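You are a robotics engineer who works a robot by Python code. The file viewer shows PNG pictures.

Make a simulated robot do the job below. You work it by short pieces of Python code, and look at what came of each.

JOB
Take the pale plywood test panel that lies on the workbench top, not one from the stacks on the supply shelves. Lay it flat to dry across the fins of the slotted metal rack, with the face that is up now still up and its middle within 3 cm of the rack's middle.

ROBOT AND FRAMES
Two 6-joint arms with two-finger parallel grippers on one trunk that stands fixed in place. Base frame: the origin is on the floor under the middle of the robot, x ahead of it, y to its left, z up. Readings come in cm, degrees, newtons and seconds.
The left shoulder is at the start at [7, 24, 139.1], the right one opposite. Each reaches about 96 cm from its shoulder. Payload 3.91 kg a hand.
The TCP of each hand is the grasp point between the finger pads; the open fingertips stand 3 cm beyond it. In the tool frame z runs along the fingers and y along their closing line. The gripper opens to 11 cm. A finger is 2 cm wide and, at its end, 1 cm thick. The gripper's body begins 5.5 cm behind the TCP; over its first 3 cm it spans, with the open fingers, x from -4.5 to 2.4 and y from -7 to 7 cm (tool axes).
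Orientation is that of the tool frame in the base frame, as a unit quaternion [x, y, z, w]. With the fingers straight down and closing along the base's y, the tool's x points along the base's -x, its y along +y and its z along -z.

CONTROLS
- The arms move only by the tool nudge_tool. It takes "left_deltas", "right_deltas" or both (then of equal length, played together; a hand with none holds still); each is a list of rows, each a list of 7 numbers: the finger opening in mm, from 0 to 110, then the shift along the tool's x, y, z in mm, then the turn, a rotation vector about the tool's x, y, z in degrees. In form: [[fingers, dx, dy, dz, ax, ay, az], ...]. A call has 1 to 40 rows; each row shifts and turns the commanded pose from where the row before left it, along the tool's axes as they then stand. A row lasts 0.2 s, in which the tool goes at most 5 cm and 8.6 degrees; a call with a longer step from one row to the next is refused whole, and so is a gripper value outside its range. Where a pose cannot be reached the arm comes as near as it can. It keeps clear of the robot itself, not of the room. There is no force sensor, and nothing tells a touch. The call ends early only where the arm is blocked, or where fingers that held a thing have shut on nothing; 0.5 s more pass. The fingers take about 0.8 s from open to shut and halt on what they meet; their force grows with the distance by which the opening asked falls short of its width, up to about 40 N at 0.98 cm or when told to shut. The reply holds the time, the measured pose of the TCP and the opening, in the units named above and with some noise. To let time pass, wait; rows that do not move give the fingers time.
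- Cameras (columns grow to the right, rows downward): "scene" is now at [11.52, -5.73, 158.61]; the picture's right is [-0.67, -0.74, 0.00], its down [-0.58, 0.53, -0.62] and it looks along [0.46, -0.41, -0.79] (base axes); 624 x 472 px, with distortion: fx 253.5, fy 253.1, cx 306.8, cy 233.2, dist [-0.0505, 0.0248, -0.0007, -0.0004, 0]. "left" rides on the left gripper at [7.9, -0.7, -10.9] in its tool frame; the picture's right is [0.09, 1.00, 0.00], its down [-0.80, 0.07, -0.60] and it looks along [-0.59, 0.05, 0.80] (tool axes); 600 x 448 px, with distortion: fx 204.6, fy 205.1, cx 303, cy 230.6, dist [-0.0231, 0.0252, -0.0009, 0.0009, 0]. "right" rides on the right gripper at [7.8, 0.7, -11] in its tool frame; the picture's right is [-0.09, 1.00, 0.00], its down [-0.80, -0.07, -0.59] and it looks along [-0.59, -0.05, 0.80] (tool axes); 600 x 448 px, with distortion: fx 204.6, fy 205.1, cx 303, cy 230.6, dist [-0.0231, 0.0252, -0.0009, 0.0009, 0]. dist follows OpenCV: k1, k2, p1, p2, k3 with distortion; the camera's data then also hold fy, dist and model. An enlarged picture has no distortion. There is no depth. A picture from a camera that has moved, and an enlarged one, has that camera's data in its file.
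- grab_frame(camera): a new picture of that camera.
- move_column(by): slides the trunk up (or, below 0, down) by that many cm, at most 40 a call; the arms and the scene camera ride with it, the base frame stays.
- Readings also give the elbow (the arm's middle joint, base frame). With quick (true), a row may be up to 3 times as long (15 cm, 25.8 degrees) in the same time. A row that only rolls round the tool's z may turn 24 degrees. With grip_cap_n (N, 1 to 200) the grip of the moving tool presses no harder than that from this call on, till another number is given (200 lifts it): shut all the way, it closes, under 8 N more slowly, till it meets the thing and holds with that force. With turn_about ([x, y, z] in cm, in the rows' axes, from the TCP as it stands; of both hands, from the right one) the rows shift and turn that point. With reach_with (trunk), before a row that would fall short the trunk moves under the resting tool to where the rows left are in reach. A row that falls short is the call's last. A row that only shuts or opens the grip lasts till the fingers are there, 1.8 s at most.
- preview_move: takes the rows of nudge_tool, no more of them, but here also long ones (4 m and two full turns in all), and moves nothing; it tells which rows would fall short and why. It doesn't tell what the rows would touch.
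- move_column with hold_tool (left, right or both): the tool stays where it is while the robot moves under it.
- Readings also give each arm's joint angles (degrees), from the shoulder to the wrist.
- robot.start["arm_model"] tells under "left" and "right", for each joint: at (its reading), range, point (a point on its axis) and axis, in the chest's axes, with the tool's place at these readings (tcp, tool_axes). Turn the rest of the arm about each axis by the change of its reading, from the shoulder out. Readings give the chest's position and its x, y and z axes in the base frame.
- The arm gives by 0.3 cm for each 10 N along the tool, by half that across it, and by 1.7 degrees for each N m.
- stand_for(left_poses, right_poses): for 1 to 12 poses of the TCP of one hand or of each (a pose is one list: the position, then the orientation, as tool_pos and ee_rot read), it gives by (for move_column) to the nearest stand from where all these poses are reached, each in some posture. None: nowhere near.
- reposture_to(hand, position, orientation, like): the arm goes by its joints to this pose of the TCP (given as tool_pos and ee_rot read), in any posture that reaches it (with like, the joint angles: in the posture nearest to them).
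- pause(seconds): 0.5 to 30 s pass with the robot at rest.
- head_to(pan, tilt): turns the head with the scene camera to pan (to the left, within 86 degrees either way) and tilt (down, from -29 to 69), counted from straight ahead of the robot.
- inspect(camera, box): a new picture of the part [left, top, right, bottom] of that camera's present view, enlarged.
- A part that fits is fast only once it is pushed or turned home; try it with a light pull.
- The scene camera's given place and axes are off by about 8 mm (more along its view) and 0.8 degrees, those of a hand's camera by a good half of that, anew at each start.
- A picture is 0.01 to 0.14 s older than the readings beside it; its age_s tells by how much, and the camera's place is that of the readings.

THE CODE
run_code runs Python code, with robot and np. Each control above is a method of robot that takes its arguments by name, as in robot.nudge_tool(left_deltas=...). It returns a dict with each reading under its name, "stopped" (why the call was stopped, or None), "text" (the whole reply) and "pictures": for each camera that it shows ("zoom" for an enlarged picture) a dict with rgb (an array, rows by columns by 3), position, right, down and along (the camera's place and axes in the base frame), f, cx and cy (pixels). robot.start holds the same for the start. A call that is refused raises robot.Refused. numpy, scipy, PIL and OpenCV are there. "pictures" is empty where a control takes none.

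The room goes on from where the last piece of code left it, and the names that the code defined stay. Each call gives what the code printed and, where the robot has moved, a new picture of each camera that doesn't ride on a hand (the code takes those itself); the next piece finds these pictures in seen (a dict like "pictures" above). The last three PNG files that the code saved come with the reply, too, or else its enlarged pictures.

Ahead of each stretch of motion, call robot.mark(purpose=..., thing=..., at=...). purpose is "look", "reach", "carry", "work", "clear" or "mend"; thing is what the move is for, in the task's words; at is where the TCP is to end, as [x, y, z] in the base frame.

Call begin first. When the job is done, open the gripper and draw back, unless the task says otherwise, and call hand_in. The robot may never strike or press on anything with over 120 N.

Request:
begin()

```text
The code runs in /workdir/runs/start0.
time: 0.0
left_tool_pos: [72.44, 23.92, 100.54]
left_ee_rot: [0.0, 1.0, 0.001, -0.001]
left_finger_gap: 11.02
left_joint angles: [44.4, 0.1, 0.0, 62.6, 0.1, -106.8, 0.0]
left_elbow: [37.29, 24.24, 111.38]
right_tool_pos: [42.25, -55.01, 108.98]
right_ee_rot: [0.0, 1.0, 0.0, -0.001]
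right_finger_gap: 11.0
right_joint angles: [-16.5, 89.3, 0.0, 109.5, 83.6, -74.6, 20.3]
right_elbow: [8.96, -64.82, 137.7]
trunk travel left (down, up): [-88.6, 5.4]
chest position: [0.36, -0.29, 138.95]
chest axes: [[1.0, 0.0, -0.0029], [0.0, 1.0, 0.0016], [0.0029, -0.0016, 1.0]]
head pan, tilt: [-42.2, 51.8]
at 0 s; pictures: scene
```

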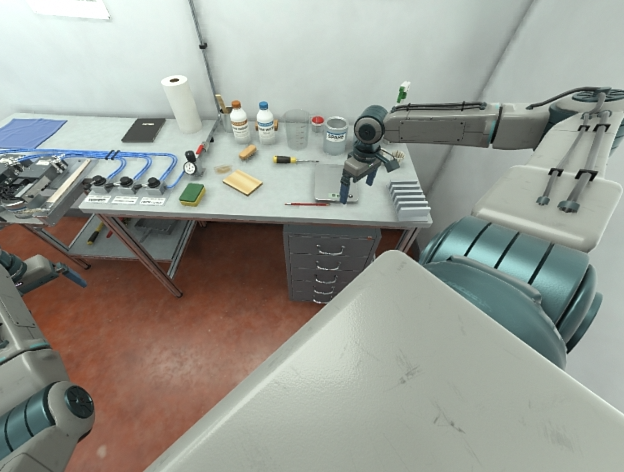

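```python
from PIL import Image
import cv2, json
print({k:v for k,v in robot.start.items() if k not in('pictures','text')})
p=robot.start['pictures']['scene']; print({k:v for k,v in p.items() if k!='rgb'})
z1=robot.inspect(camera='scene',box=[190,140,294,218])['pictures']['zoom']
z2=robot.inspect(camera='scene',box=[350,155,454,233])['pictures']['zoom']
print({k:v for k,v in z1.items() if k!='rgb'},z1['rgb'].shape)
r0=robot.grab_frame(camera='right')['pictures']['right']
print({k:v for k,v in r0.items() if k!='rgb'})
Image.fromarray(z1['rgb']).save('z1.png');Image.fromarray(z2['rgb']).save('z2.png');Image.fromarray(r0['rgb']).resize((1200,896),Image.LANCZOS).save('r0.png')
```

```text
{'stopped': None, 'time': 0.0, 'left_tool_pos': [72.44, 23.92, 100.54], 'left_ee_rot': [0.0, 1.0, 0.001, -0.001], 'left_finger_gap': 11.02, 'left_joint angles': [44.4, 0.1, 0.0, 62.6, 0.1, -106.8, 0.0], 'left_elbow': [37.29, 24.24, 111.38], 'right_tool_pos': [42.25, -55.01, 108.98], 'right_ee_rot': [0.0, 1.0, 0.0, -0.001], 'right_finger_gap': 11.0, 'right_joint angles': [-16.5, 89.3, 0.0, 109.5, 83.6, -74.6, 20.3], 'right_elbow': [8.96, -64.82, 137.7], 'trunk travel left (down, up)': [-88.6, 5.4], 'chest position': [0.36, -0.29, 138.95], 'chest axes': [[1.0, 0.0, -0.0029], [0.0, 1.0, 0.0016], [0.0029, -0.0016, 1.0]], 'head pan, tilt': [-42.2, 51.8], 'arm_model': {'left': {'at': [44.37, 0.08, 0.0, 62.59, 0.1, -106.85, -0.01], 'range': [[-66.0, 170.0], [-23.0, 147.0], [0.0, 0.0], [2.0, 144.0], [-164.0, 164.0], [-115.0, 115.0], [-172.0, 172.0]], 'point': [[6.6, 16.8, 0.06], [6.6, 24.22, 0.05], [15.22, 24.22, -8.72], [36.78, 24.23, -27.77], [48.38, 24.24, -26.29], [71.77, 24.27, -19.08], [71.8, 24.25, -24.58]], 'axis': [[0.0, -1.0, 0.0016], [0.7128, 0.0011, 0.7014], [0.0, 0.0, 0.0], [0.0009, -1.0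, 0.0006], [-0.9557, -0.0011, -0.2945], [0.0004, -1.0, 0.0022], [-0.0049, 0.0022, 1.0]], 'slides': [False, False, False, False, False, False, False], 'tcp': [71.86, 24.22, -38.08], 'tool_axes': [[-1.0, -0.0003, -0.0049], [-0.0003, 1.0, -0.0022], [0.0049, -0.0022, -1.0]]}, 'right': {'at': [-16.51, 89.32, 0.0, 109.54, 83.65, -74.62, 20.3], 'range': [[-66.0, 170.0], [-23.0, 147.0], [0.0, 0.0], [2.0, 144.0], [-164.0, 164.0], [-115.0, 115.0], [-172.0, 172.0]], 'point': [[6.6, -16.36, 0.11], [6.6, -23.78, 0.13], [6.55, -36.08, 0.01], [8.38, -64.78, -0.84], [19.45, -62.82, -4.06], [41.61, -54.64, -10.47], [41.63, -54.65, -15.97]], 'axis': [[0.0, -1.0, 0.0016], [-0.9596, 0.0004, 0.2814], [0.0, 0.0, 0.0], [0.2814, -0.0103, 0.9595], [0.9055, 0.334, -0.2619], [0.347, -0.9379, 0.0035], [0.0044, -0.0021, -1.0]], 'slides': [False, False, False, False, False, False, False], 'tcp': [41.69, -54.68, -29.47], 'tool_axes': [[-1.0, 0.0, -0.0044], [0.0, 1.0, -0.0021], [0.0044, -0.0021, -1.0]]}}}
{'position': array([ 11.52,  -5.73, 158.61]), 'right': array([-0.6711, -0.7414,  0.0008]), 'down': array([-0.5846,  0.5285, -0.6156]), 'along': array([ 0.456 , -0.4136, -0.7881]), 'f': 253.5, 'cx': 306.8, 'cy': 233.2, 'fy': 253.1, 'dist': array([-0.0505,  0.0248, -0.0007, -0.0004,  0.    ]), 'model': 'radial', 'age_s': 0.024}
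{'position': array([ 11.52,  -5.73, 158.61]), 'right': array([-0.6711, -0.7414,  0.0008]), 'down': array([-0.5846,  0.5285, -0.6156]), 'along': array([ 0.456 , -0.4136, -0.7881]), 'f': 1497.4, 'cx': 699.6, 'cy': 559.8, 'age_s': 0.024} (471, 624, 3)
{'position': array([ 34.56, -54.27, 120.04]), 'right': array([ 0.0875,  0.9961, -0.0021]), 'down': array([ 0.8011, -0.069 ,  0.5946]), 'along': array([ 0.5921, -0.0538, -0.8041]), 'f': 204.6, 'cx': 303.0, 'cy': 230.6, 'fy': 205.1, 'dist': array([-0.0231,  0.0252, -0.0009,  0.0009,  0.    ]), 'model': 'radial', 'age_s': 0.05}
at 0 s; pictures: z1.png, z2.png, r0.png
```

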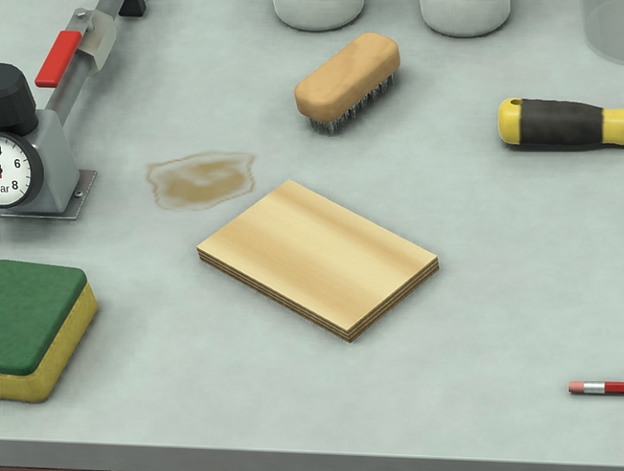

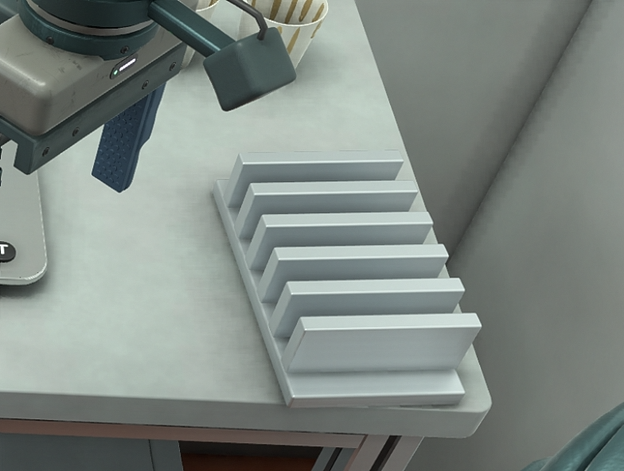

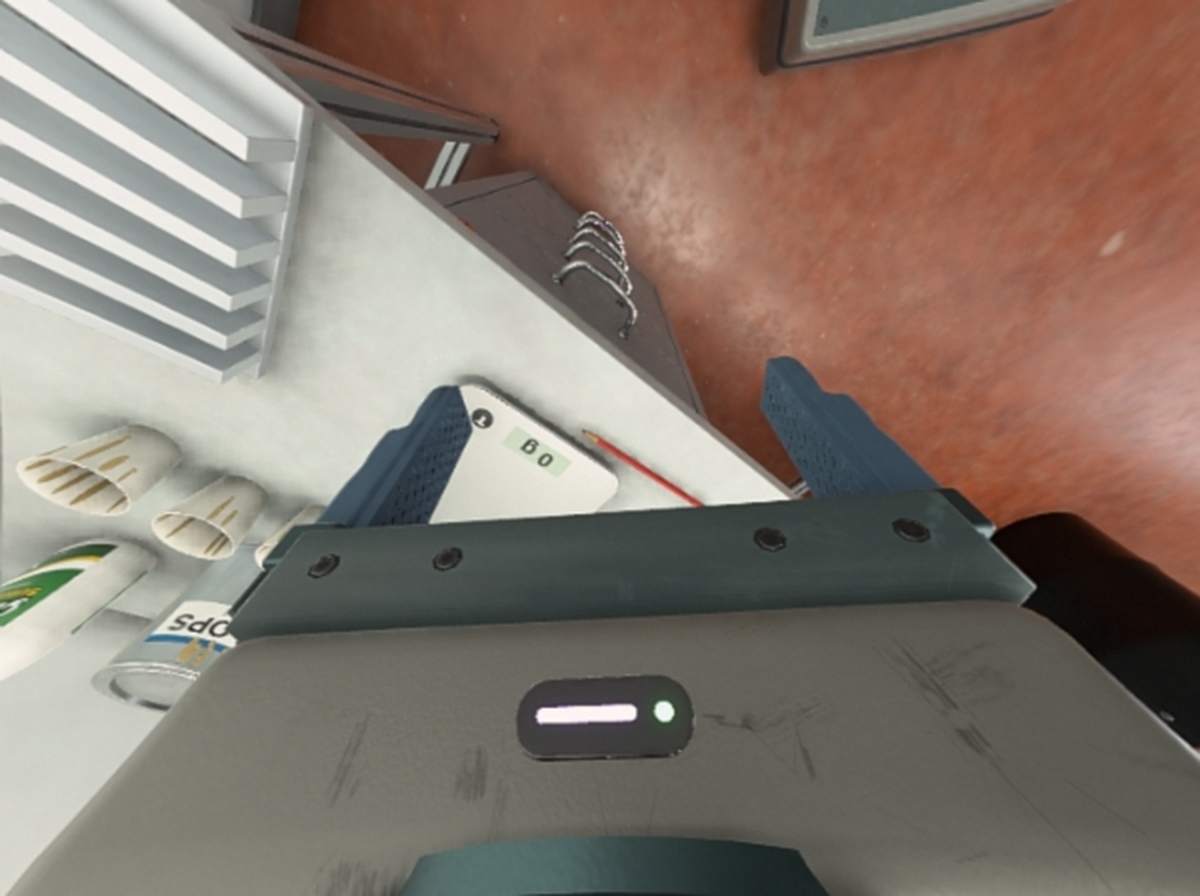

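```python
from scipy.spatial.transform import Rotation as Rot
def ray(p,u,v):
    f=p['f'];fy=p.get('fy',f)
    if p.get('dist') is not None:
        K=np.array([[f,0,p['cx']],[0,fy,p['cy']],[0,0,1.]])
        x,y=cv2.undistortPointsIter(np.array([[[u,v]]],float),K,np.array(p['dist'],float),None,None,(3,100,1e-9))[0,0]
    else: x,y=(u-p['cx'])/f,(v-p['cy'])/fy
    d=x*np.array(p['right'])+y*np.array(p['down'])+np.array(p['along'])
    return np.array(p['position'],float),d/np.linalg.norm(d)
def onz(p,u,v,z):
    o,d=ray(p,u,v);return o+d*(z-o[2])/d[2]
def tri(*rs):
    A=np.zeros((3,3));b=np.zeros(3)
    for o,d in rs:
        M=np.eye(3)-np.outer(d,d);A+=M;b+=M@o
    x=np.linalg.solve(A,b)
    return x.round(2),[round(float(np.linalg.norm(np.cross(x-o,d))),2) for o,d in rs]
def proj(p,X):
    X=np.array(X,float)-p['position'];c=np.array([X@p['right'],X@p['down'],X@p['along']])
    f=p['f'];fy=p.get('fy',f);K=np.array([[f,0,p['cx']],[0,fy,p['cy']],[0,0,1.]])
    return cv2.projectPoints(c.reshape(1,3),np.zeros(3),np.zeros(3),K,np.array(p.get('dist',np.zeros(5)),float))[0].ravel()
def sv(p,n,s=2):
    im=Image.fromarray(p['rgb']);im.resize((im.width*s,im.height*s),Image.LANCZOS).save(n)
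r1=robot.inspect(camera='right',box=[0,0,260,195])['pictures']['zoom']
r2=robot.inspect(camera='right',box=[220,170,360,275])['pictures']['zoom']
z3=robot.inspect(camera='scene',box=[270,155,374,233])['pictures']['zoom']
sv(r1,'r1.png');sv(r2,'r2.png');sv(z3,'z3.png')
```

```text
at 0 s; pictures: r1.png, r2.png, z3.png
```

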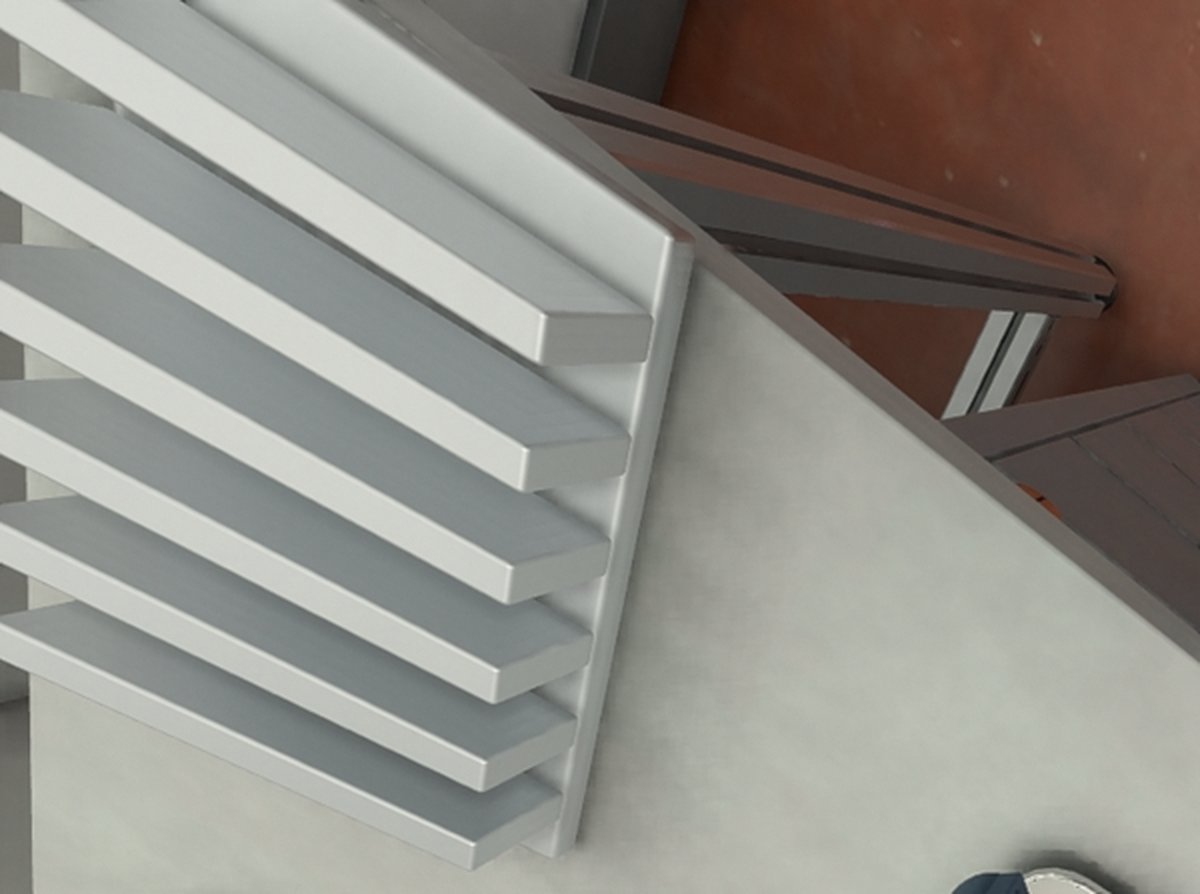

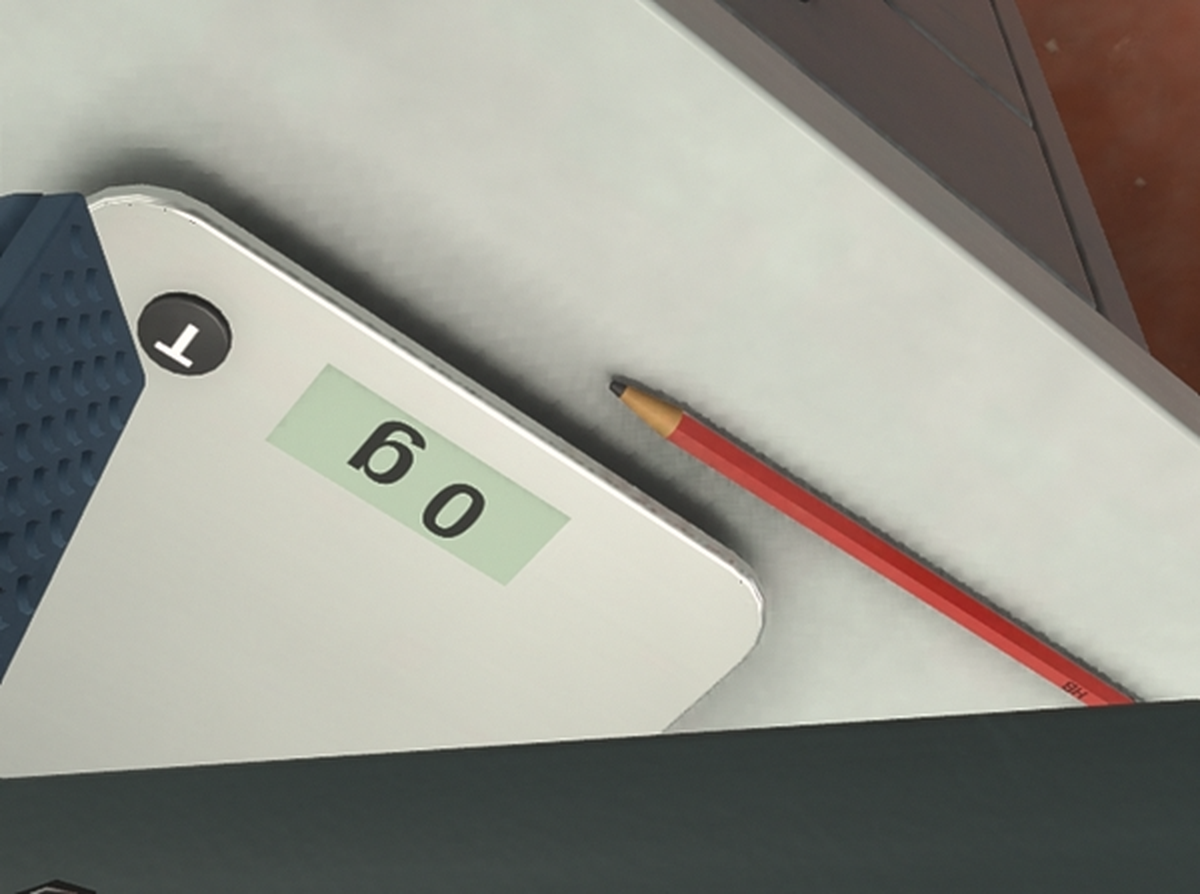

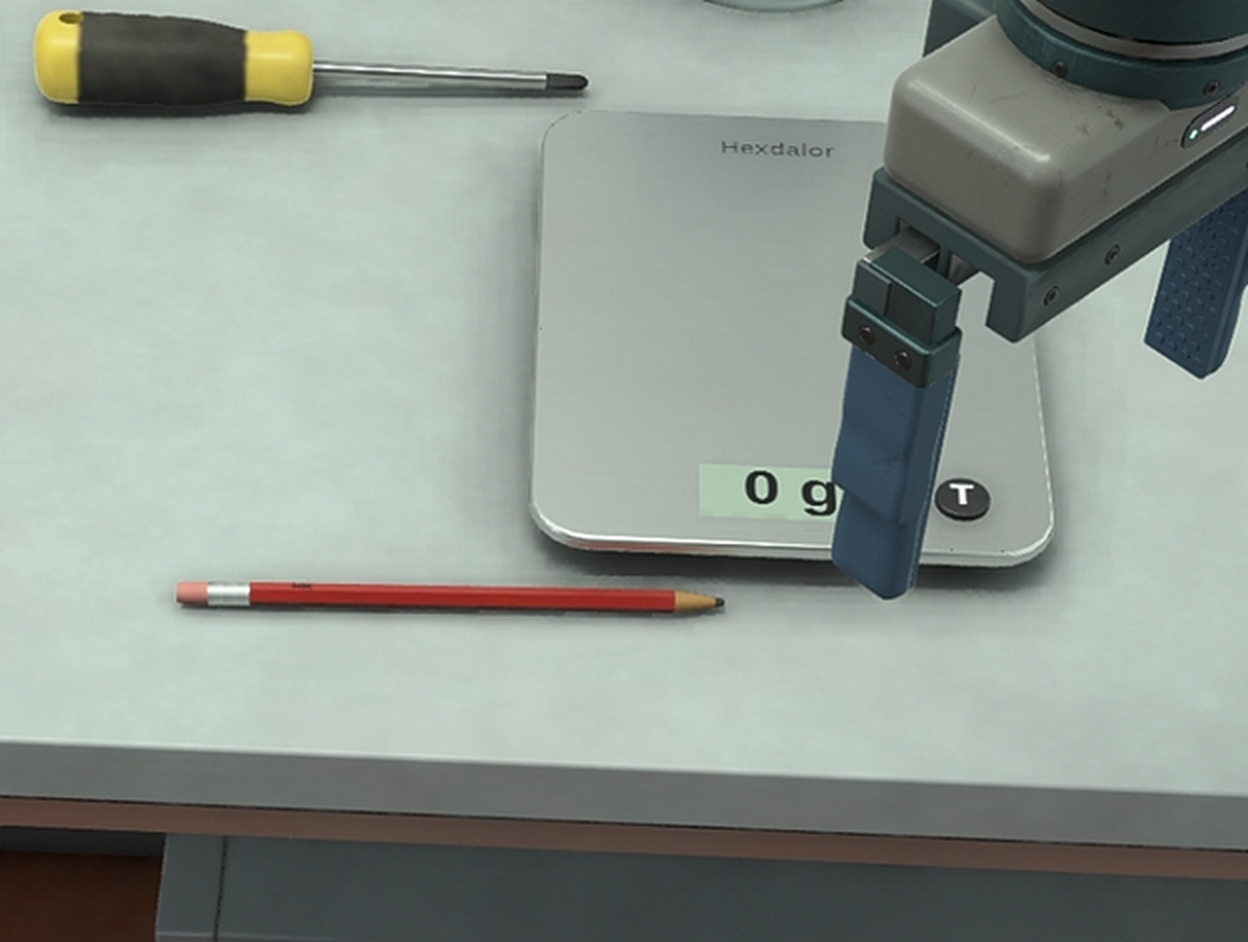

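```python
h=lambda u,v:((u+.5)/2-.5,(v+.5)/2-.5)
print('pencil',tri(ray(r2,*h(613,385)),ray(z3,*h(724,602))))
print('T',tri(ray(r2,*h(183,336)),ray(z3,*h(963,497))))
print('disp',tri(ray(r2,*h(570,518)),ray(z3,*h(699,516))),tri(ray(r2,*h(506,586)),ray(z3,*h(699,464))))
for a,b in [((305,329),(545,314)),((302,317),(539,364)),((241,162),(476,843)),((238,154),(472,868)),((290,399),(673,236)),((215,180),(554,857))]:
    print(a,tri(ray(z2,*a),ray(r1,*h(*b))))
for z in (80,84,88):
    P=np.array([onz(z1,*c,z) for c in [(196,248),(290,180),(438,257),(349,332)]]);print(z,P.round(1),np.linalg.norm(P-np.roll(P,1,0),axis=1))
l0=robot.grab_frame(camera='left')['pictures']['left'];sv(l0,'l0.png');sv(z1,'z1.png');sv(z2,'z2.png')
```

```text
pencil (array([ 55.12, -58.21,  88.66]), [0.92, 0.92])
T (array([ 52.5 , -66.58,  89.82]), [0.94, 0.94])
disp (array([ 57.82, -59.53,  89.64]), [0.87, 0.87]) (array([ 59.66, -61.31,  89.52]), [0.84, 0.84])
(305, 329) (array([ 33.05, -69.15,  97.16]), [0.73, 0.73])
(302, 317) (array([ 33.75, -69.79,  97.14]), [0.68, 0.68])
(241, 162) (array([ 40.34, -69.69, 104.52]), [0.66, 0.66])
(238, 154) (array([ 40.5 , -69.31, 105.21]), [0.66, 0.66])
(290, 399) (array([ 31.81, -68.55,  92.57]), [0.92, 0.92])
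(215, 180) (array([ 43.32, -74.23,  98.51]), [0.89, 0.89])
80 [[107.2 -38.4  80. ]
 [109.5 -48.6  80. ]
 [ 93.4 -52.   80. ]
 [ 91.  -42.   80. ]] [16.61035182 10.47448438 16.43621748 10.33310743]
84 [[102.3 -36.7  84. ]
 [104.5 -46.4  84. ]
 [ 89.2 -49.7  84. ]
 [ 86.9 -40.1  84. ]] [15.76514883  9.94149955 15.59987516  9.80731644]
88 [[ 97.5 -35.1  88. ]
 [ 99.5 -44.2  88. ]
 [ 85.1 -47.3  88. ]
 [ 82.9 -38.3  88. ]] [14.91994583  9.40851472 14.76353284  9.28152545]
at 0 s; pictures: l0.png, z1.png, z2.png
```

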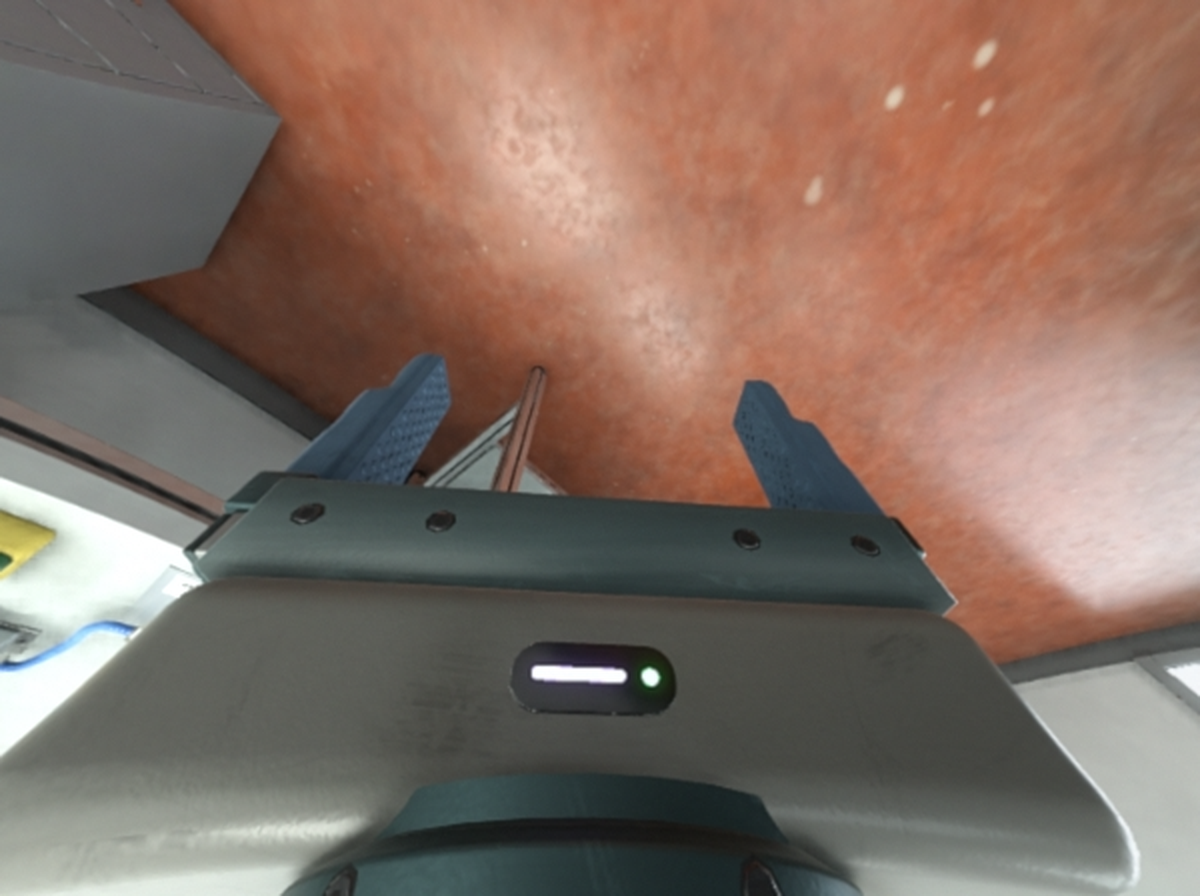

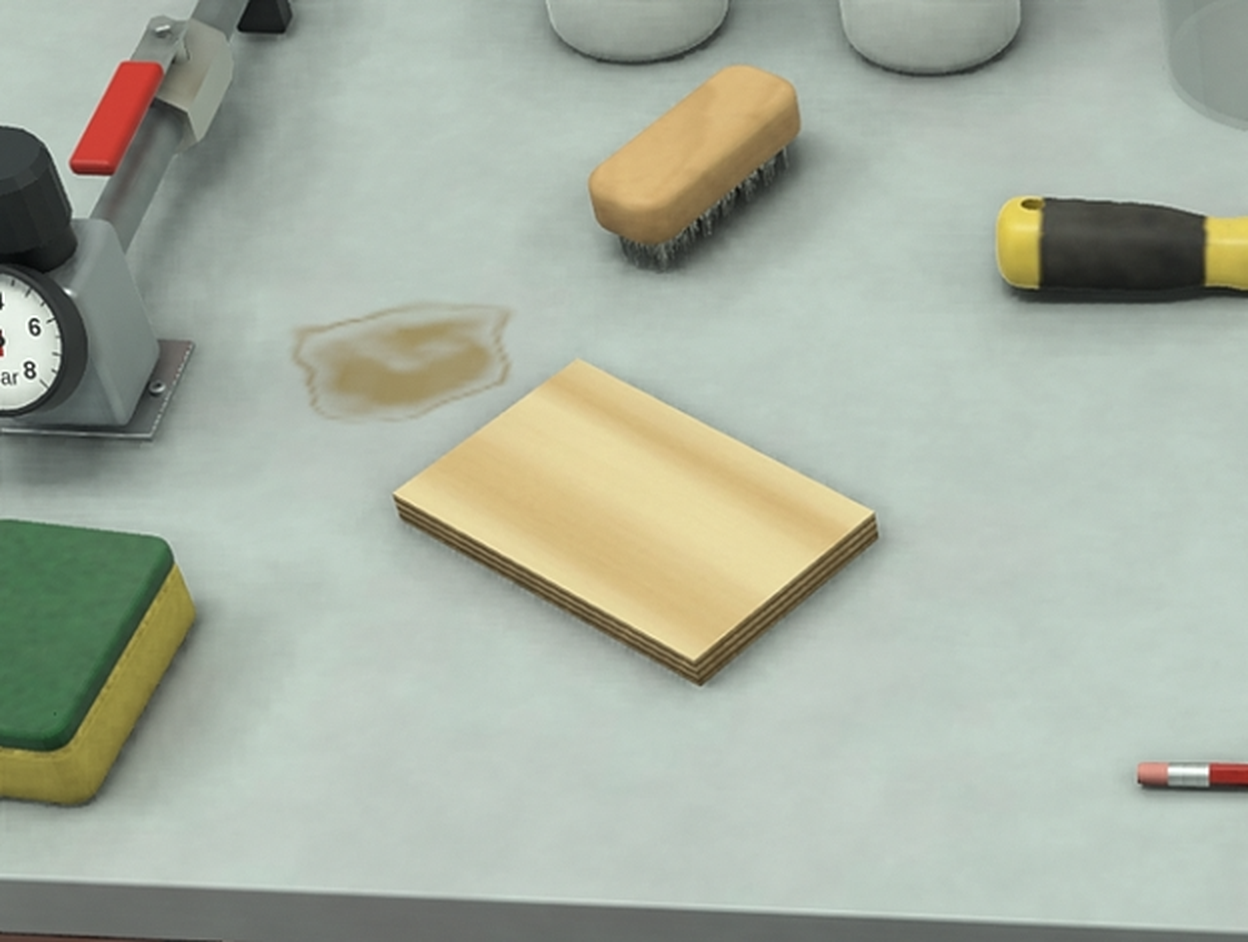

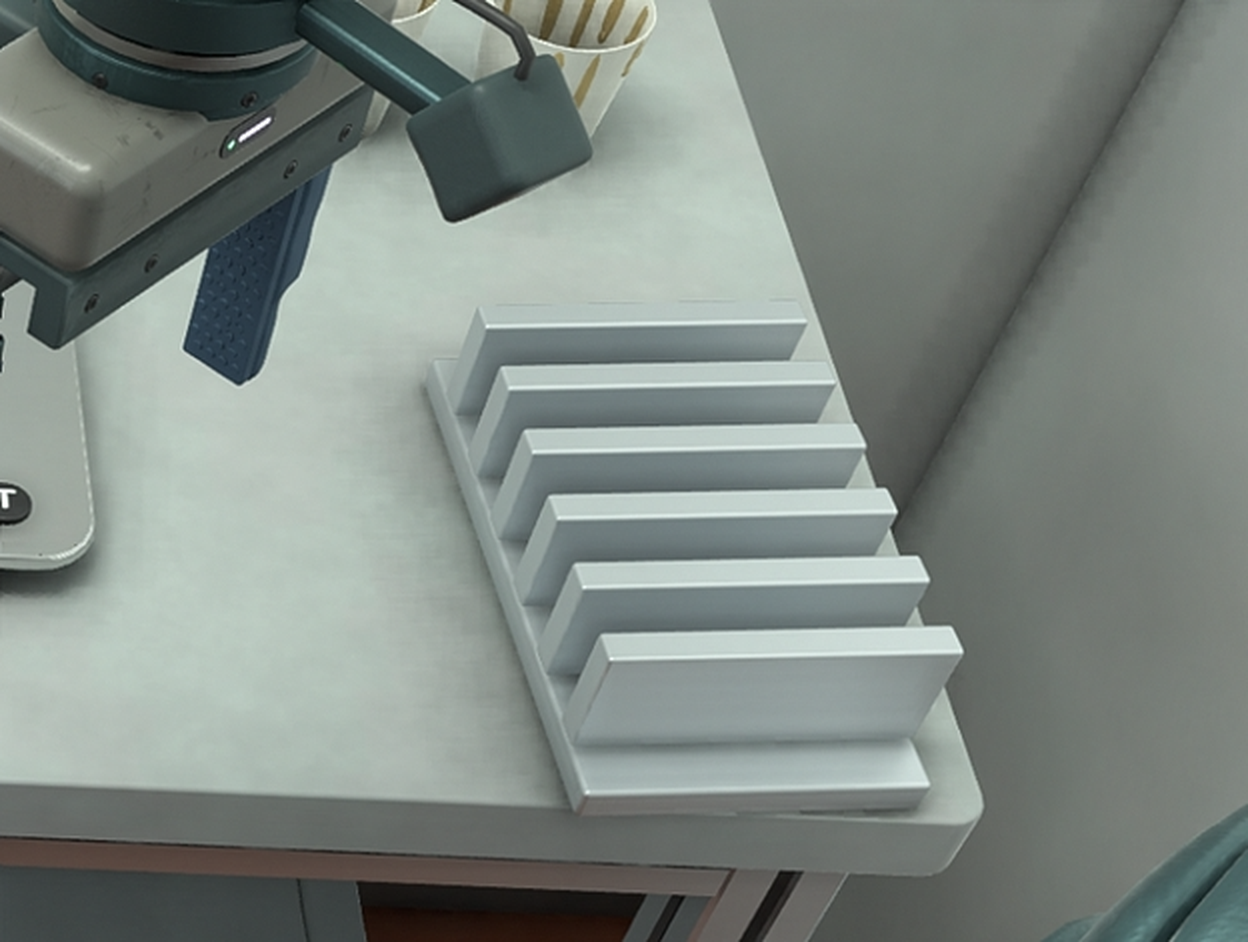

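```python
from scipy.optimize import least_squares
def Rt(yaw,tilt):
    return Rot.from_euler('z',yaw,degrees=True)*Rot.from_euler('y',-tilt,degrees=True)*Rot.from_quat([0,1,0,0])
print(Rt(12,35).as_matrix().round(2))
AM=robot.start['arm_model']['right']
def fk(q,chest):
    R=np.eye(3);t=np.zeros(3);pts=[]
    for i in range(7):
        a=np.array(AM['axis'][i]);p=np.array(AM['point'][i]);pts.append(R@p+t)
        if np.linalg.norm(a)<.5: continue
        Ri=Rot.from_rotvec(a/np.linalg.norm(a)*np.radians(q[i]-AM['at'][i])).as_matrix()
        t=R@(p-Ri@p)+t;R=R@Ri
    return R@np.array(AM['tcp'])+t+chest,R@np.array(AM['tool_axes']).T,np.array(pts)+chest
def ik(P,R,chest,q0):
    idx=[0,1,3,4,5,6]
    def full(x):
        q=np.zeros(7);q[idx]=x;return q
    def f(x):
        p,r,_=fk(full(x),chest);return np.r_[p-P,30*Rot.from_matrix(r@R.as_matrix().T).as_rotvec()]
    rg=np.array(AM['range'])[idx]
    s=least_squares(f,np.clip(np.array(q0)[idx],rg[:,0]+.01,rg[:,1]-.01),bounds=(rg[:,0],rg[:,1]))
    return full(s.x),np.linalg.norm(s.fun)
q0=robot.start['right_joint angles']
for z in (92,94,96):
    P=np.array([onz(z2,*h(*c),z) for c in [(610,659),(963,650),(800,300),(477,306)]]);print(z,P.round(1).tolist(),P.mean(0).round(1),np.linalg.norm(P-np.roll(P,1,0),axis=1).round(1))
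sc0=robot.start['pictures']['scene']
print('edge',[onz(sc0,*c,88).round(0) for c in [(80,209),(200,215),(300,220),(430,222),(45,222),(0,218)]])
for by in (-15,-20,-25):
  ch=np.array([.36,-.29,138.95+by])
  for tilt in (25,30,35,40):
    q,e=ik(np.array([87.5,-41.3,91.3]),Rt(12.3,tilt),ch,q0)
    q2,e2=ik(np.array([35,-80,97]),Rt(-40,tilt),ch,q0)
    print(by,tilt,q.round(0),round(e,2),fk(q,ch)[2][3].round(0),'|',q2.round(0),round(e2,2),fk(q2,ch)[2][3].round(0))
print(robot.stand_for(right_poses=[[87.5,-41.3,91.3,*Rt(12.3,35).as_quat()],[35,-80,97,*Rt(-40,35).as_quat()]])['text'])
z4=robot.inspect(camera='scene',box=[320,140,410,208])['pictures']['zoom'];sv(z4,'z4.png')
z5=robot.inspect(camera='scene',box=[0,235,104,313])['pictures']['zoom'];sv(z5,'z5.png')
```

```text
[[-0.8  -0.21  0.56]
 [-0.17  0.98  0.12]
 [-0.57  0.   -0.82]]
92 [[35.1, -73.5, 92.0], [28.1, -81.9, 92.0], [40.6, -92.5, 92.0], [47.9, -84.1, 92.0]] [ 37.9 -83.   92. ] [16.5 11.  16.5 11.1]
94 [[34.4, -71.5, 94.0], [27.6, -79.6, 94.0], [39.8, -89.9, 94.0], [46.8, -81.7, 94.0]] [ 37.1 -80.7  94. ] [16.  10.7 16.  10.8]
96 [[33.7, -69.4, 96.0], [27.1, -77.3, 96.0], [38.9, -87.3, 96.0], [45.7, -79.4, 96.0]] [ 36.3 -78.4  96. ] [15.5 10.3 15.5 10.5]
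edge [array([121.,  15.,  88.]), array([ 86., -19.,  88.]), array([ 59., -45.,  88.]), array([ 26., -80.,  88.]), array([122.,  26.,  88.]), array([135.,  38.,  88.])]
-15 25 [ 69.  14.   0.  17.  17. -65. -29.] 0.0 [ 45. -34. 112.] | [-20.  90.   0.  69.  88. -58.  23.] 10.74 [  9. -65. 123.]
-15 30 [ 63.  15.   0.  29.  21. -66. -28.] 0.0 [ 43. -35. 108.] | [-22.  90.   0.  71.  84. -52.  27.] 11.86 [  9. -65. 123.]
-15 35 [ 59.  16.   0.  35.  24. -64. -28.] 0.0 [ 42. -35. 106.] | [-24.  90.   0.  73.  77. -46.  35.] 12.86 [  9. -65. 123.]
-15 40 [ 55.  16.   0.  40.  27. -61. -29.] 0.0 [ 41. -36. 104.] | [-28.  90.   0.  77.  66. -39.  47.] 13.68 [  9. -65. 123.]
-20 25 [ 69.  15.   0.  27.  16. -74. -27.] 0.0 [ 45. -35. 107.] | [ -9.  90.   0.  68.  85. -70.  20.] 11.7 [  9. -65. 119.]
-20 30 [ 64.  16.   0.  35.  20. -73. -26.] 0.0 [ 43. -35. 104.] | [-10.  90.   0.  69.  83. -65.  23.] 12.95 [  9. -65. 119.]
-20 35 [ 60.  16.   0.  41.  23. -70. -26.] 0.0 [ 42. -36. 101.] | [-12.  90.   0.  71.  79. -60.  28.] 14.14 [  9. -65. 119.]
-20 40 [ 57.  17.   0.  45.  26. -67. -26.] 0.0 [ 41. -36.  99.] | [-14.  90.   0.  74.  72. -55.  35.] 15.22 [  9. -65. 119.]
-25 25 [ 71.  15.   0.  31.  16. -79. -25.] 0.0 [ 45. -35. 103.] | [  3.  90.   0.  67.  82. -81.  18.] 11.88 [  9. -65. 114.]
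-25 30 [ 66.  16.   0.  38.  19. -78. -25.] 0.0 [ 44. -35. 100.] | [  2.  90.   0.  69.  80. -77.  21.] 13.21 [  9. -65. 114.]
-25 35 [ 63.  17.   0.  44.  22. -76. -24.] 0.0 [ 43. -36.  98.] | [  1.  90.   0.  70.  77. -73.  24.] 14.5 [  9. -65. 114.]
-25 40 [ 59.  17.   0.  48.  25. -72. -24.] 0.0 [ 42. -36.  96.] | [ -1.  90.   0.  72.  74. -68.  28.] 15.73 [  9. -65. 114.]
by: None
at 0 s; pictures: scene, z4.png, z5.png
```

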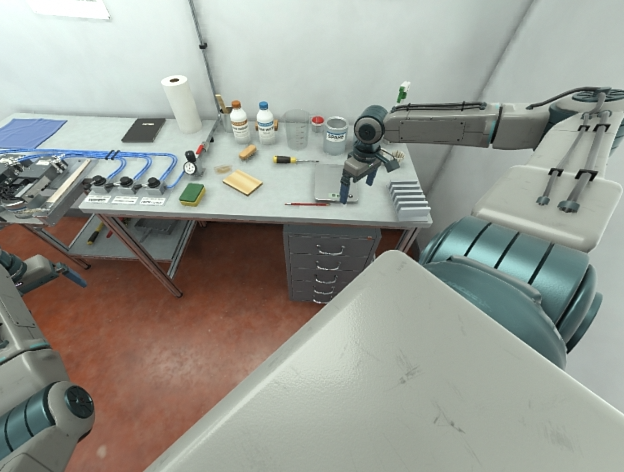

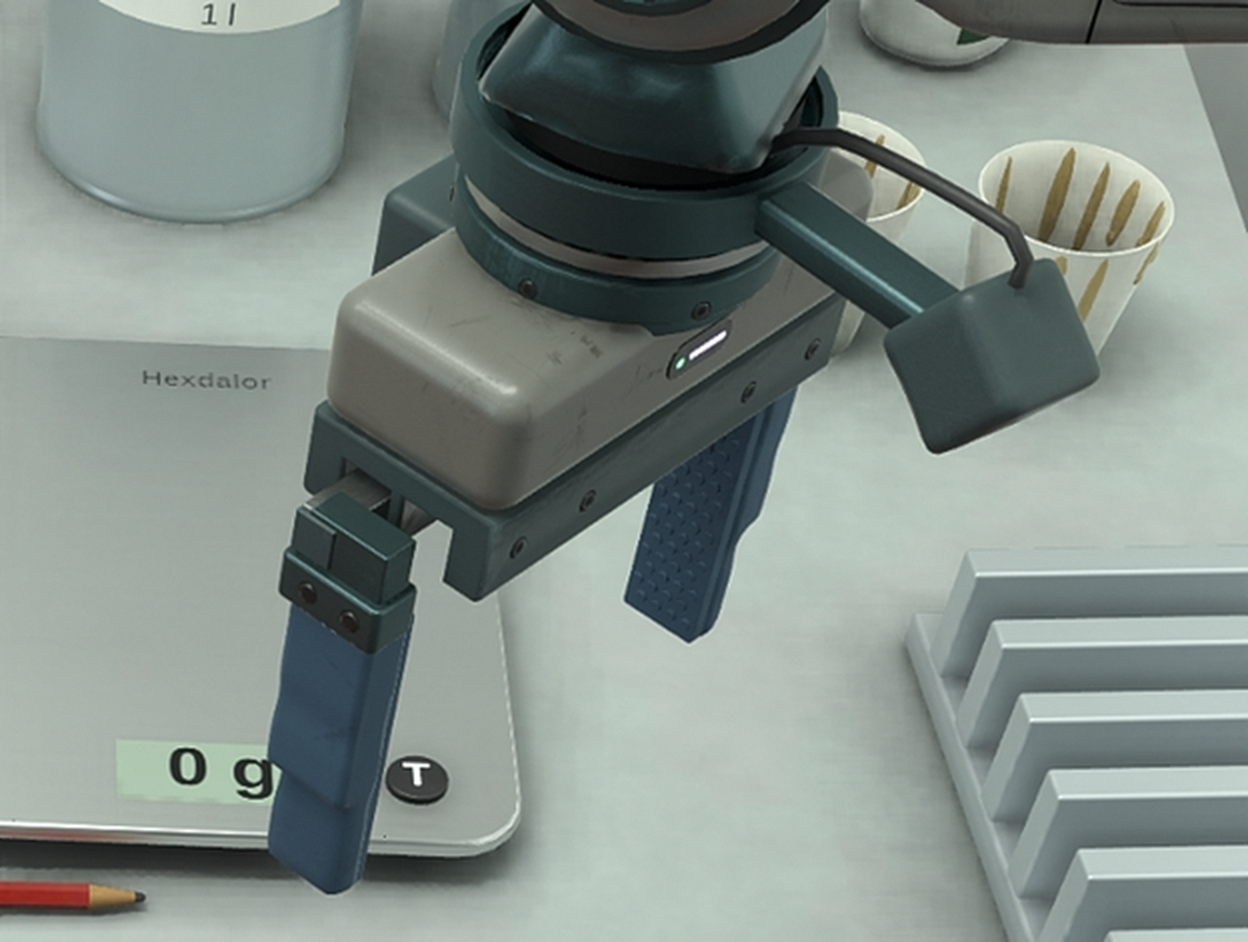

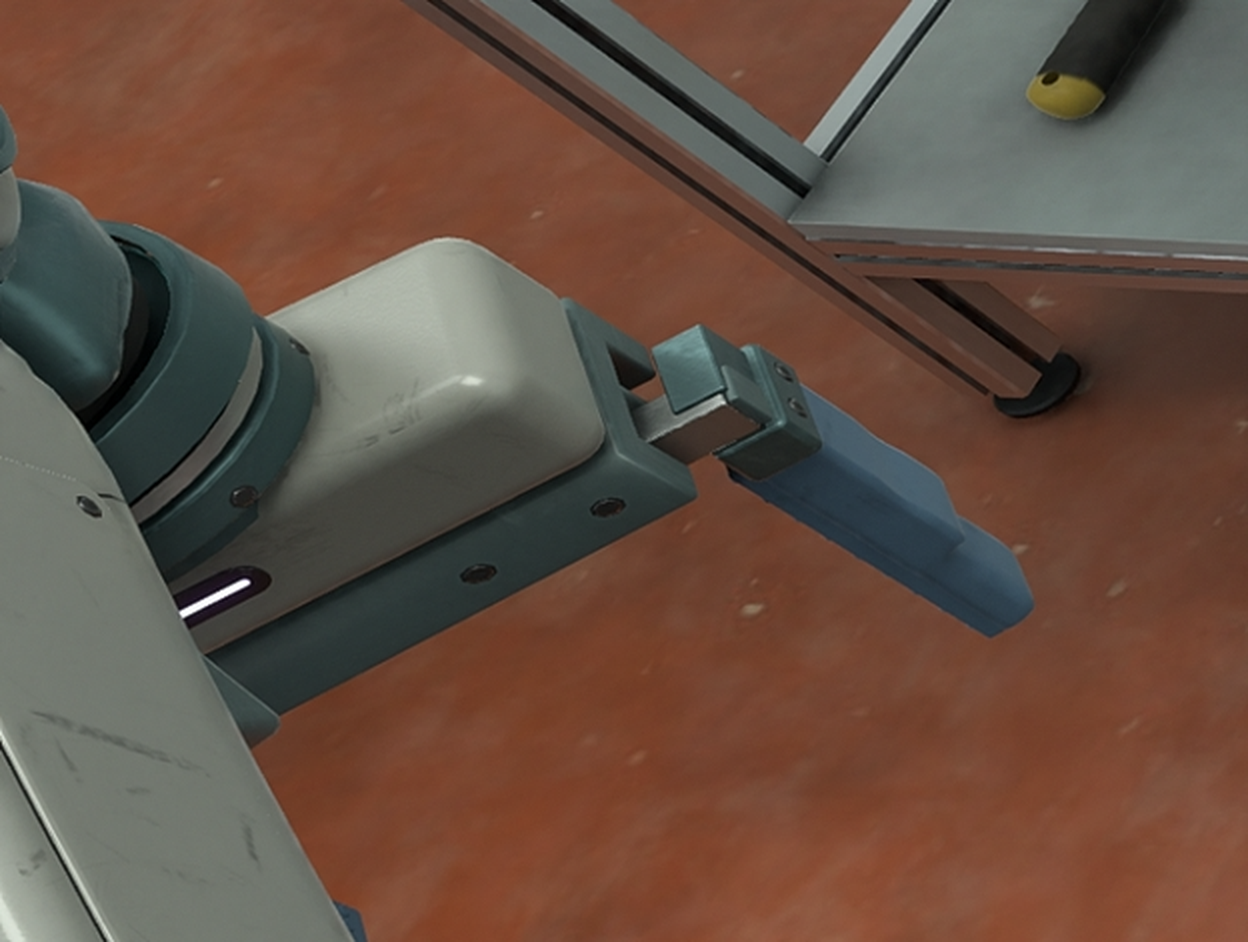

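```python
def tcp_for(center,zs,yaw,tilt,c=0.5,clear=0.2):
    # lowest finger corner 'clear' above the surface zs; contact patch c behind the panel's middle
    R=Rt(yaw,tilt);u=np.array([np.cos(np.radians(yaw)),np.sin(np.radians(yaw)),0])
    pt=R.apply([0.4,0,2.5]);low=R.apply([1,0,3])
    P=np.r_[center[:2],0]-c*u-np.r_[pt[:2],0];P[2]=zs+clear-low[2];return P
PC=np.array([90.,-40.7]);RC=np.array([37.1,-80.7])
qp=[64,16,0,35,20,-73,-26]
for tilt in (20,25,30,35):
  for by in (-10,-15,-20):
    q,e=ik(tcp_for(PC,88,12.3,tilt,1.),Rt(12.3,tilt),np.array([.36,-.29,138.95+by]),qp);print('pick',tilt,by,q.round(0),round(e,2))
tilt=30
for yaw in (-40,-25,12,50,140):
  for by in (-17,-8,0,5):
    out=[]
    for dz in (0,3):
      q,e=ik(tcp_for(RC,94+dz,yaw,tilt,1.),Rt(yaw,tilt),np.array([.36,-.29,138.95+by]),[20,60,0,60,60,-80,-yaw]);out+=[q.round(0),round(e,2)]
    print(yaw,by,*out)
# check of the scene camera on the finger tips
T=np.array(robot.start['right_tool_pos']);R=Rot.from_quat(robot.start['right_ee_rot'])
for c in ([1,-5.5,3],[-1,-5.5,3],[1,5.5,3],[-1,6.5,3],[1,6.5,3]): print(c,(proj(z4,T+R.apply(c))*2+.5).round(0),(proj(r0,T+R.apply(c))*2+.5).round(0))
T=np.array(robot.start['left_tool_pos']);R=Rot.from_quat(robot.start['left_ee_rot'])
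for c in ([1,-5.5,3],[1,-6.5,3]): print(c,(proj(z5,T+R.apply(c))*2+.5).round(0))
```

```text
pick 20 -10 [ 72.  13.   0.   6.  14. -58. -29.] 2.53
pick 20 -15 [ 76.  13.   0.   6.  13. -63. -29.] 1.54
pick 20 -20 [ 79.  14.   0.   6.  12. -67. -28.] 0.85
pick 25 -10 [ 71.  14.   0.   6.  18. -55. -32.] 1.35
pick 25 -15 [ 75.  14.   0.   6.  16. -59. -31.] 0.31
pick 25 -20 [ 73.  14.   0.  19.  16. -70. -28.] 0.0
pick 30 -10 [ 70.  14.   0.   6.  22. -51. -34.] 0.26
pick 30 -15 [ 65.  15.   0.  24.  20. -64. -29.] 0.0
pick 30 -20 [ 66.  15.   0.  31.  19. -71. -27.] 0.0
pick 35 -10 [ 61.  15.   0.  23.  25. -54. -33.] 0.0
pick 35 -15 [ 60.  16.   0.  33.  24. -63. -29.] 0.0
pick 35 -20 [ 61.  16.   0.  39.  23. -69. -26.] 0.0
-40 -17 [-16.  90.   0.  72.  82. -58.  28.] 12.14 [ -9.  90.   0.  71.  81. -66.  26.] 12.66
-40 -8 [-36.  90.   0.  76.  78. -35.  39.] 8.74 [-30.  90.   0.  74.  81. -43.  34.] 10.17
-40 0 [-49.  90.   0.  79.  65. -19.  57.] 3.7 [-45.  90.   0.  78.  71. -24.  49.] 5.76
-40 5 [-51.  87.   0.  80.  55. -17.  64.] 0.0 [-52.  90.   0.  79.  60. -17.  63.] 2.23
-25 -17 [-17.  90.   0.  63. 101. -56.  -5.] 12.43 [-10.  90.   0.  62.  98. -64.  -5.] 12.94
-25 -8 [-38.  90.   0.  68. 111. -31.  -6.] 9.03 [-32.  90.   0.  66. 108. -39.  -6.] 10.47
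-25 0 [-52.  90.   0.  73. 114. -13.  -5.] 3.94 [-47.  90.   0.  71. 113. -18.  -5.] 6.03
-25 5 [-57.  90.   0.  76. 111.  -6.  -0.] 0.12 [-54.  90.   0.  74. 113. -10.  -3.] 2.45
12 -17 [-22.  90.   0.  48. 134. -68. -68.] 8.72 [-14.  90.   0.  46. 127. -74. -65.] 9.26
12 -8 [-42.  90.   0.  54. 153. -50. -79.] 5.63 [-36.  90.   0.  52. 147. -56. -75.] 6.9
12 0 [-52.  89.   0.  62. 164. -36. -87.] 1.24 [-50.  90.   0.  59. 162. -41. -85.] 3.04
12 5 [-31.  74.   0.  59. 129. -41. -72.] 0.0 [-50.  87.   0.  63. 161. -34. -86.] 0.0
50 -17 [ -20.   90.    0.   46.  135.  -83. -103.] 2.55 [ -13.   90.    0.   45.  130.  -88. -100.] 3.04
50 -8 [ -31.   87.    0.   51.  141.  -71. -107.] 0.0 [ -32.   90.    0.   49.  144.  -74. -107.] 0.99
50 0 [  -2.   69.    0.   40.  108.  -80. -106.] 0.0 [  -9.   74.    0.   45.  116.  -78. -104.] 0.0
50 5 [   9.   63.    0.   29.   97.  -81. -112.] 0.0 [   2.   67.    0.   36.  104.  -80. -108.] 0.0
140 -17 [  13.   76.    0.   56.   75. -115. -171.] 5.74 [ -40.  109.    0.   55.  129.  -93. -172.] 4.84
140 -8 [  20.   65.    0.   49.   61. -115. -172.] 4.95 [  18.   68.    0.   51.   65. -115. -172.] 4.98
140 0 [  19.   60.    0.   45.   56. -109. -172.] 6.27 [  20.   62.    0.   47.   57. -112. -172.] 5.68
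140 5 [  19.   57.    0.   43.   53. -105. -172.] 7.42 [  19.   59.    0.   44.   55. -108. -172.] 6.71
[1, -5.5, 3] [738. 667.] [460. 394.]
[-1, -5.5, 3] [669. 623.] [475. 438.]
[1, 5.5, 3] [411. 903.] [752. 371.]
[-1, 6.5, 3] [309. 876.] [772. 416.]
[1, 6.5, 3] [379. 926.] [780. 369.]
[1, -5.5, 3] [1031.  675.]
[1, -6.5, 3] [1081.  647.]
at 0 s; pictures: none, as the robot has not moved
```

```python
def corr(p,o):
    M=np.array([p['right'],p['down'],p['along']]).T;U,_,V=np.linalg.svd(M);M=U@V
    M2=M@Rot.from_rotvec(np.radians(o[3:])).as_matrix()
    q={k:v for k,v in p.items()};q.update(position=np.array(p['position'])+M@o[:3],right=M2[:,0],down=M2[:,1],along=M2[:,2]);return q
PAR={} # name:(init,sigma)
def par(n,init,sig): PAR[n]=(np.array(init,float),np.ones(len(init))*np.array(sig,float))
par('scene',[0]*6,[.5,.5,.8,.5,.5,.5]);par('right',[0]*6,[.3,.3,.45,.3,.3,.3]);par('left',[0]*6,[.3,.3,.45,.3,.3,.3])
par('tip',[1,5.5,3],[.08,.1,.15]);par('scr',[2.4,2.7,5,-6.2],[.15,2,2,1])
par('rack',[37,-80,94,-40,3,1,10.7,4.5],50)
par('panel',[90,-40.7,12,14.6,9.2,1.2],50);par('zb',[88],50);par('base',[10,5.7,1],50)
OBS=[]
def ob(cam,p,uv,fn,s=2.): OBS.append((cam,p,np.array(h(*uv)),fn,s/2))
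def rot2(a): a=np.radians(a);return np.array([np.cos(a),np.sin(a),0]),np.array([-np.sin(a),np.cos(a),0])
def fin(i,side,fr,bot=0):
    def f(V):
        r=V['rack'];u,v=rot2(r[3]);return r[:3]+u*((i-2.5)*r[4]+fr*r[5]/2)+v*side*r[6]/2-[0,0,bot*r[7]]
    return f
def base(a,side,bot=0):
    def f(V):
        r=V['rack'];b=V['base'];u,v=rot2(r[3]);X=r[:3]+u*a*b[0]+v*side*b[1]-[0,0,r[7]]
        if bot:X[2]=V['zb'][0]
        return X
    return f
def pan(a,b,top=1):
    def f(V):
        r=V['panel'];u,v=rot2(r[2]);return np.r_[r[:2],V['zb'][0]+top*r[5]]+u*a*r[3]/2+v*b*r[4]/2
    return f
def tool(rd,hand,g):
    T=np.array(rd[hand+'_tool_pos']);R=Rot.from_quat(rd[hand+'_ee_rot']).as_matrix();return lambda V:T+R@g(V)
tip=lambda a,b:(lambda V:V['tip']*[a,b,1])
scr=lambda k:(lambda V:np.array([V['scr'][0],np.sign(k)*V['scr'][abs(k)],V['scr'][3]]))
def free(n,init):
    if n not in PAR: par(n,init,50)
    return lambda V:V[n]
F=[[(610,659),(603,634),(963,651),(951,626)],[(583,588),(577,563),(929,580),(918,556)],[(556,518),(550,495),(897,511),(887,488)],[(532,450),(526,429),(865,445),(856,424)],[(508,386),(502,366),(835,382),(827,361)],[(485,324),(479,305),(806,321),(798,301)]]
G=[[(545,314),(539,364)],[(527,447),(523,492)],[(512,566),(507,604)],[(498,671),(495,703)],[(486,761),(483,791)],[(476,843),(472,869)]]
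for i in range(6):
    for uv,(s,fr) in zip(F[i],[(1,-1),(1,1),(-1,-1),(-1,1)]): ob('scene',z2,uv,fin(i,s,fr))
    for uv,(s,fr) in zip(G[i],[(1,-1),(1,1)]): ob('right',r1,uv,fin(i,s,fr))
ob('scene',z2,(578,743),fin(0,1,-1,1),3);ob('scene',z2,(913,738),fin(0,-1,-1,1),3);ob('right',r1,(651,316),fin(0,1,-1,1),3)
ob('scene',z2,(584,796),base(-1,1));ob('scene',z2,(929,787),base(-1,-1));ob('scene',z2,(434,360),base(1,1));ob('scene',z2,(580,813),base(-1,1,1),3)
ob('right',r1,(673,236),base(-1,1));ob('right',r1,(694,243),base(-1,1,1),3);ob('right',r1,(554,857),base(1,1))
S=robot.start
for uv,g in [((690,642),tip(1,-1)),((625,600),tip(-1,-1)),((518,547),scr(2)),((587,500),scr(1)),((748,392),scr(-1)),((812,349),scr(-2))]: ob('scene',z4,uv,tool(S,'right',g),4)
for uv,g in [((990,637),tip(1,-1)),((607,507),scr(-2)),((478,573),scr(-1))]: ob('scene',z5,uv,tool(S,'left',g),4)
for uv,g in [((458,387),tip(1,-1)),((472,430),tip(-1,-1)),((768,357),tip(1,1)),((760,405),tip(-1,1)),((323,565),scr(-2)),((447,558),scr(-1)),((769,539),scr(1)),((910,529),scr(2))]: ob('right',r0,uv,tool(S,'right',g),3)
for uv,g in [((443,356),tip(1,-1)),((451,402),tip(-1,-1)),((747,381),tip(1,1)),((733,423),tip(-1,1)),((307,513),scr(-2)),((440,521),scr(-1)),((747,539),scr(1)),((865,545),scr(2))]: ob('left',l0,uv,tool(S,'left',g),3)
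for n,a,b,i in [('pen',(613,385),(724,602),[55,-58,88.4]),('T',(183,336),(963,497),[52,-66,90]),('d1',(570,518),(699,516),[58,-60,90]),('d2',(506,586),(699,464),[60,-61,90])]:
    ob('right',r2,a,free(n,i),3);ob('scene',z3,b,free(n,i))
for uv,c in [((393,495),(1,1)),((579,359),(1,-1)),((876,513),(-1,-1)),((696,662),(-1,1)),((701,686),(-1,1,0)),((879,536),(-1,-1,0)),((400,517),(1,1,0))]: ob('scene',z1,uv,pan(*c))
def solve(show=True):
    names=list(PAR);x0=np.concatenate([PAR[n][0] for n in names]);sg=np.concatenate([PAR[n][1] for n in names]);ix=np.cumsum([0]+[len(PAR[n][0]) for n in names])
    un=lambda x:{n:x[ix[i]:ix[i+1]] for i,n in enumerate(names)}
    def res(x):
        V=un(x);C={};r=[]
        for cam,p,uv,fn,s in OBS:
            if id(p) not in C:
                C[id(p)]=corr(p,V[cam]+(V[p['jit']] if 'jit' in p else 0))
            r.append((proj(C[id(p)],fn(V))-uv)/s)
        return np.r_[np.ravel(r),(x-x0)/sg]
    s=least_squares(res,x0,loss='soft_l1',f_scale=2.);sd=un(np.sqrt(np.diag(np.linalg.inv(s.jac.T@s.jac))));V=un(s.x)
    if show:
        for n in names: print(n,V[n].round(2),'+-',sd[n].round(2))
        r=np.linalg.norm(s.fun[:2*len(OBS)].reshape(-1,2),axis=1);print('rms',np.sqrt((r**2).mean()/2),[(i,round(a,1)) for i,a in enumerate(r) if a>2.5])
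    return V
np.set_printoptions(suppress=True,linewidth=160)
V=solve()
```

```text
scene [-0.21  0.03 -0.55 -0.52  0.86 -0.2 ] +- [0.26 0.22 0.14 0.16 0.18 0.05]
right [-0.19  0.16  0.7  -0.47 -0.15  0.23] +- [0.04 0.09 0.15 0.18 0.15 0.11]
left [ 0.27  0.74  0.35 -0.25  0.09  0.09] +- [0.05 0.1  0.15 0.28 0.24 0.22]
tip [0.95 5.58 3.03] +- [0.03 0.05 0.14]
scr [ 2.36  2.5   4.55 -6.36] +- [0.06 0.04 0.05 0.15]
rack [ 35.74 -81.57  93.6  -39.92   3.01   1.03  10.85   4.04] +- [0.11 0.16 0.2  0.14 0.02 0.02 0.05 0.04]
panel [ 87.21 -40.46  12.57  14.09   9.01   1.04] +- [0.26 0.12 0.24 0.09 0.07 0.07]
zb [88.65] +- [0.22]
base [9.93 5.42 1.  ] +- [ 0.05  0.03 50.  ]
pen [ 54.38 -58.43  89.01] +- [0.14 0.11 0.24]
T [ 51.55 -66.41  90.54] +- [0.16 0.16 0.27]
d1 [ 56.78 -59.59  90.31] +- [0.15 0.12 0.24]
d2 [ 58.38 -61.21  90.43] +- [0.16 0.13 0.25]
rms 0.486069781864077 [(36, np.float64(3.1))]
at 0 s; pictures: none, as the robot has not moved
```

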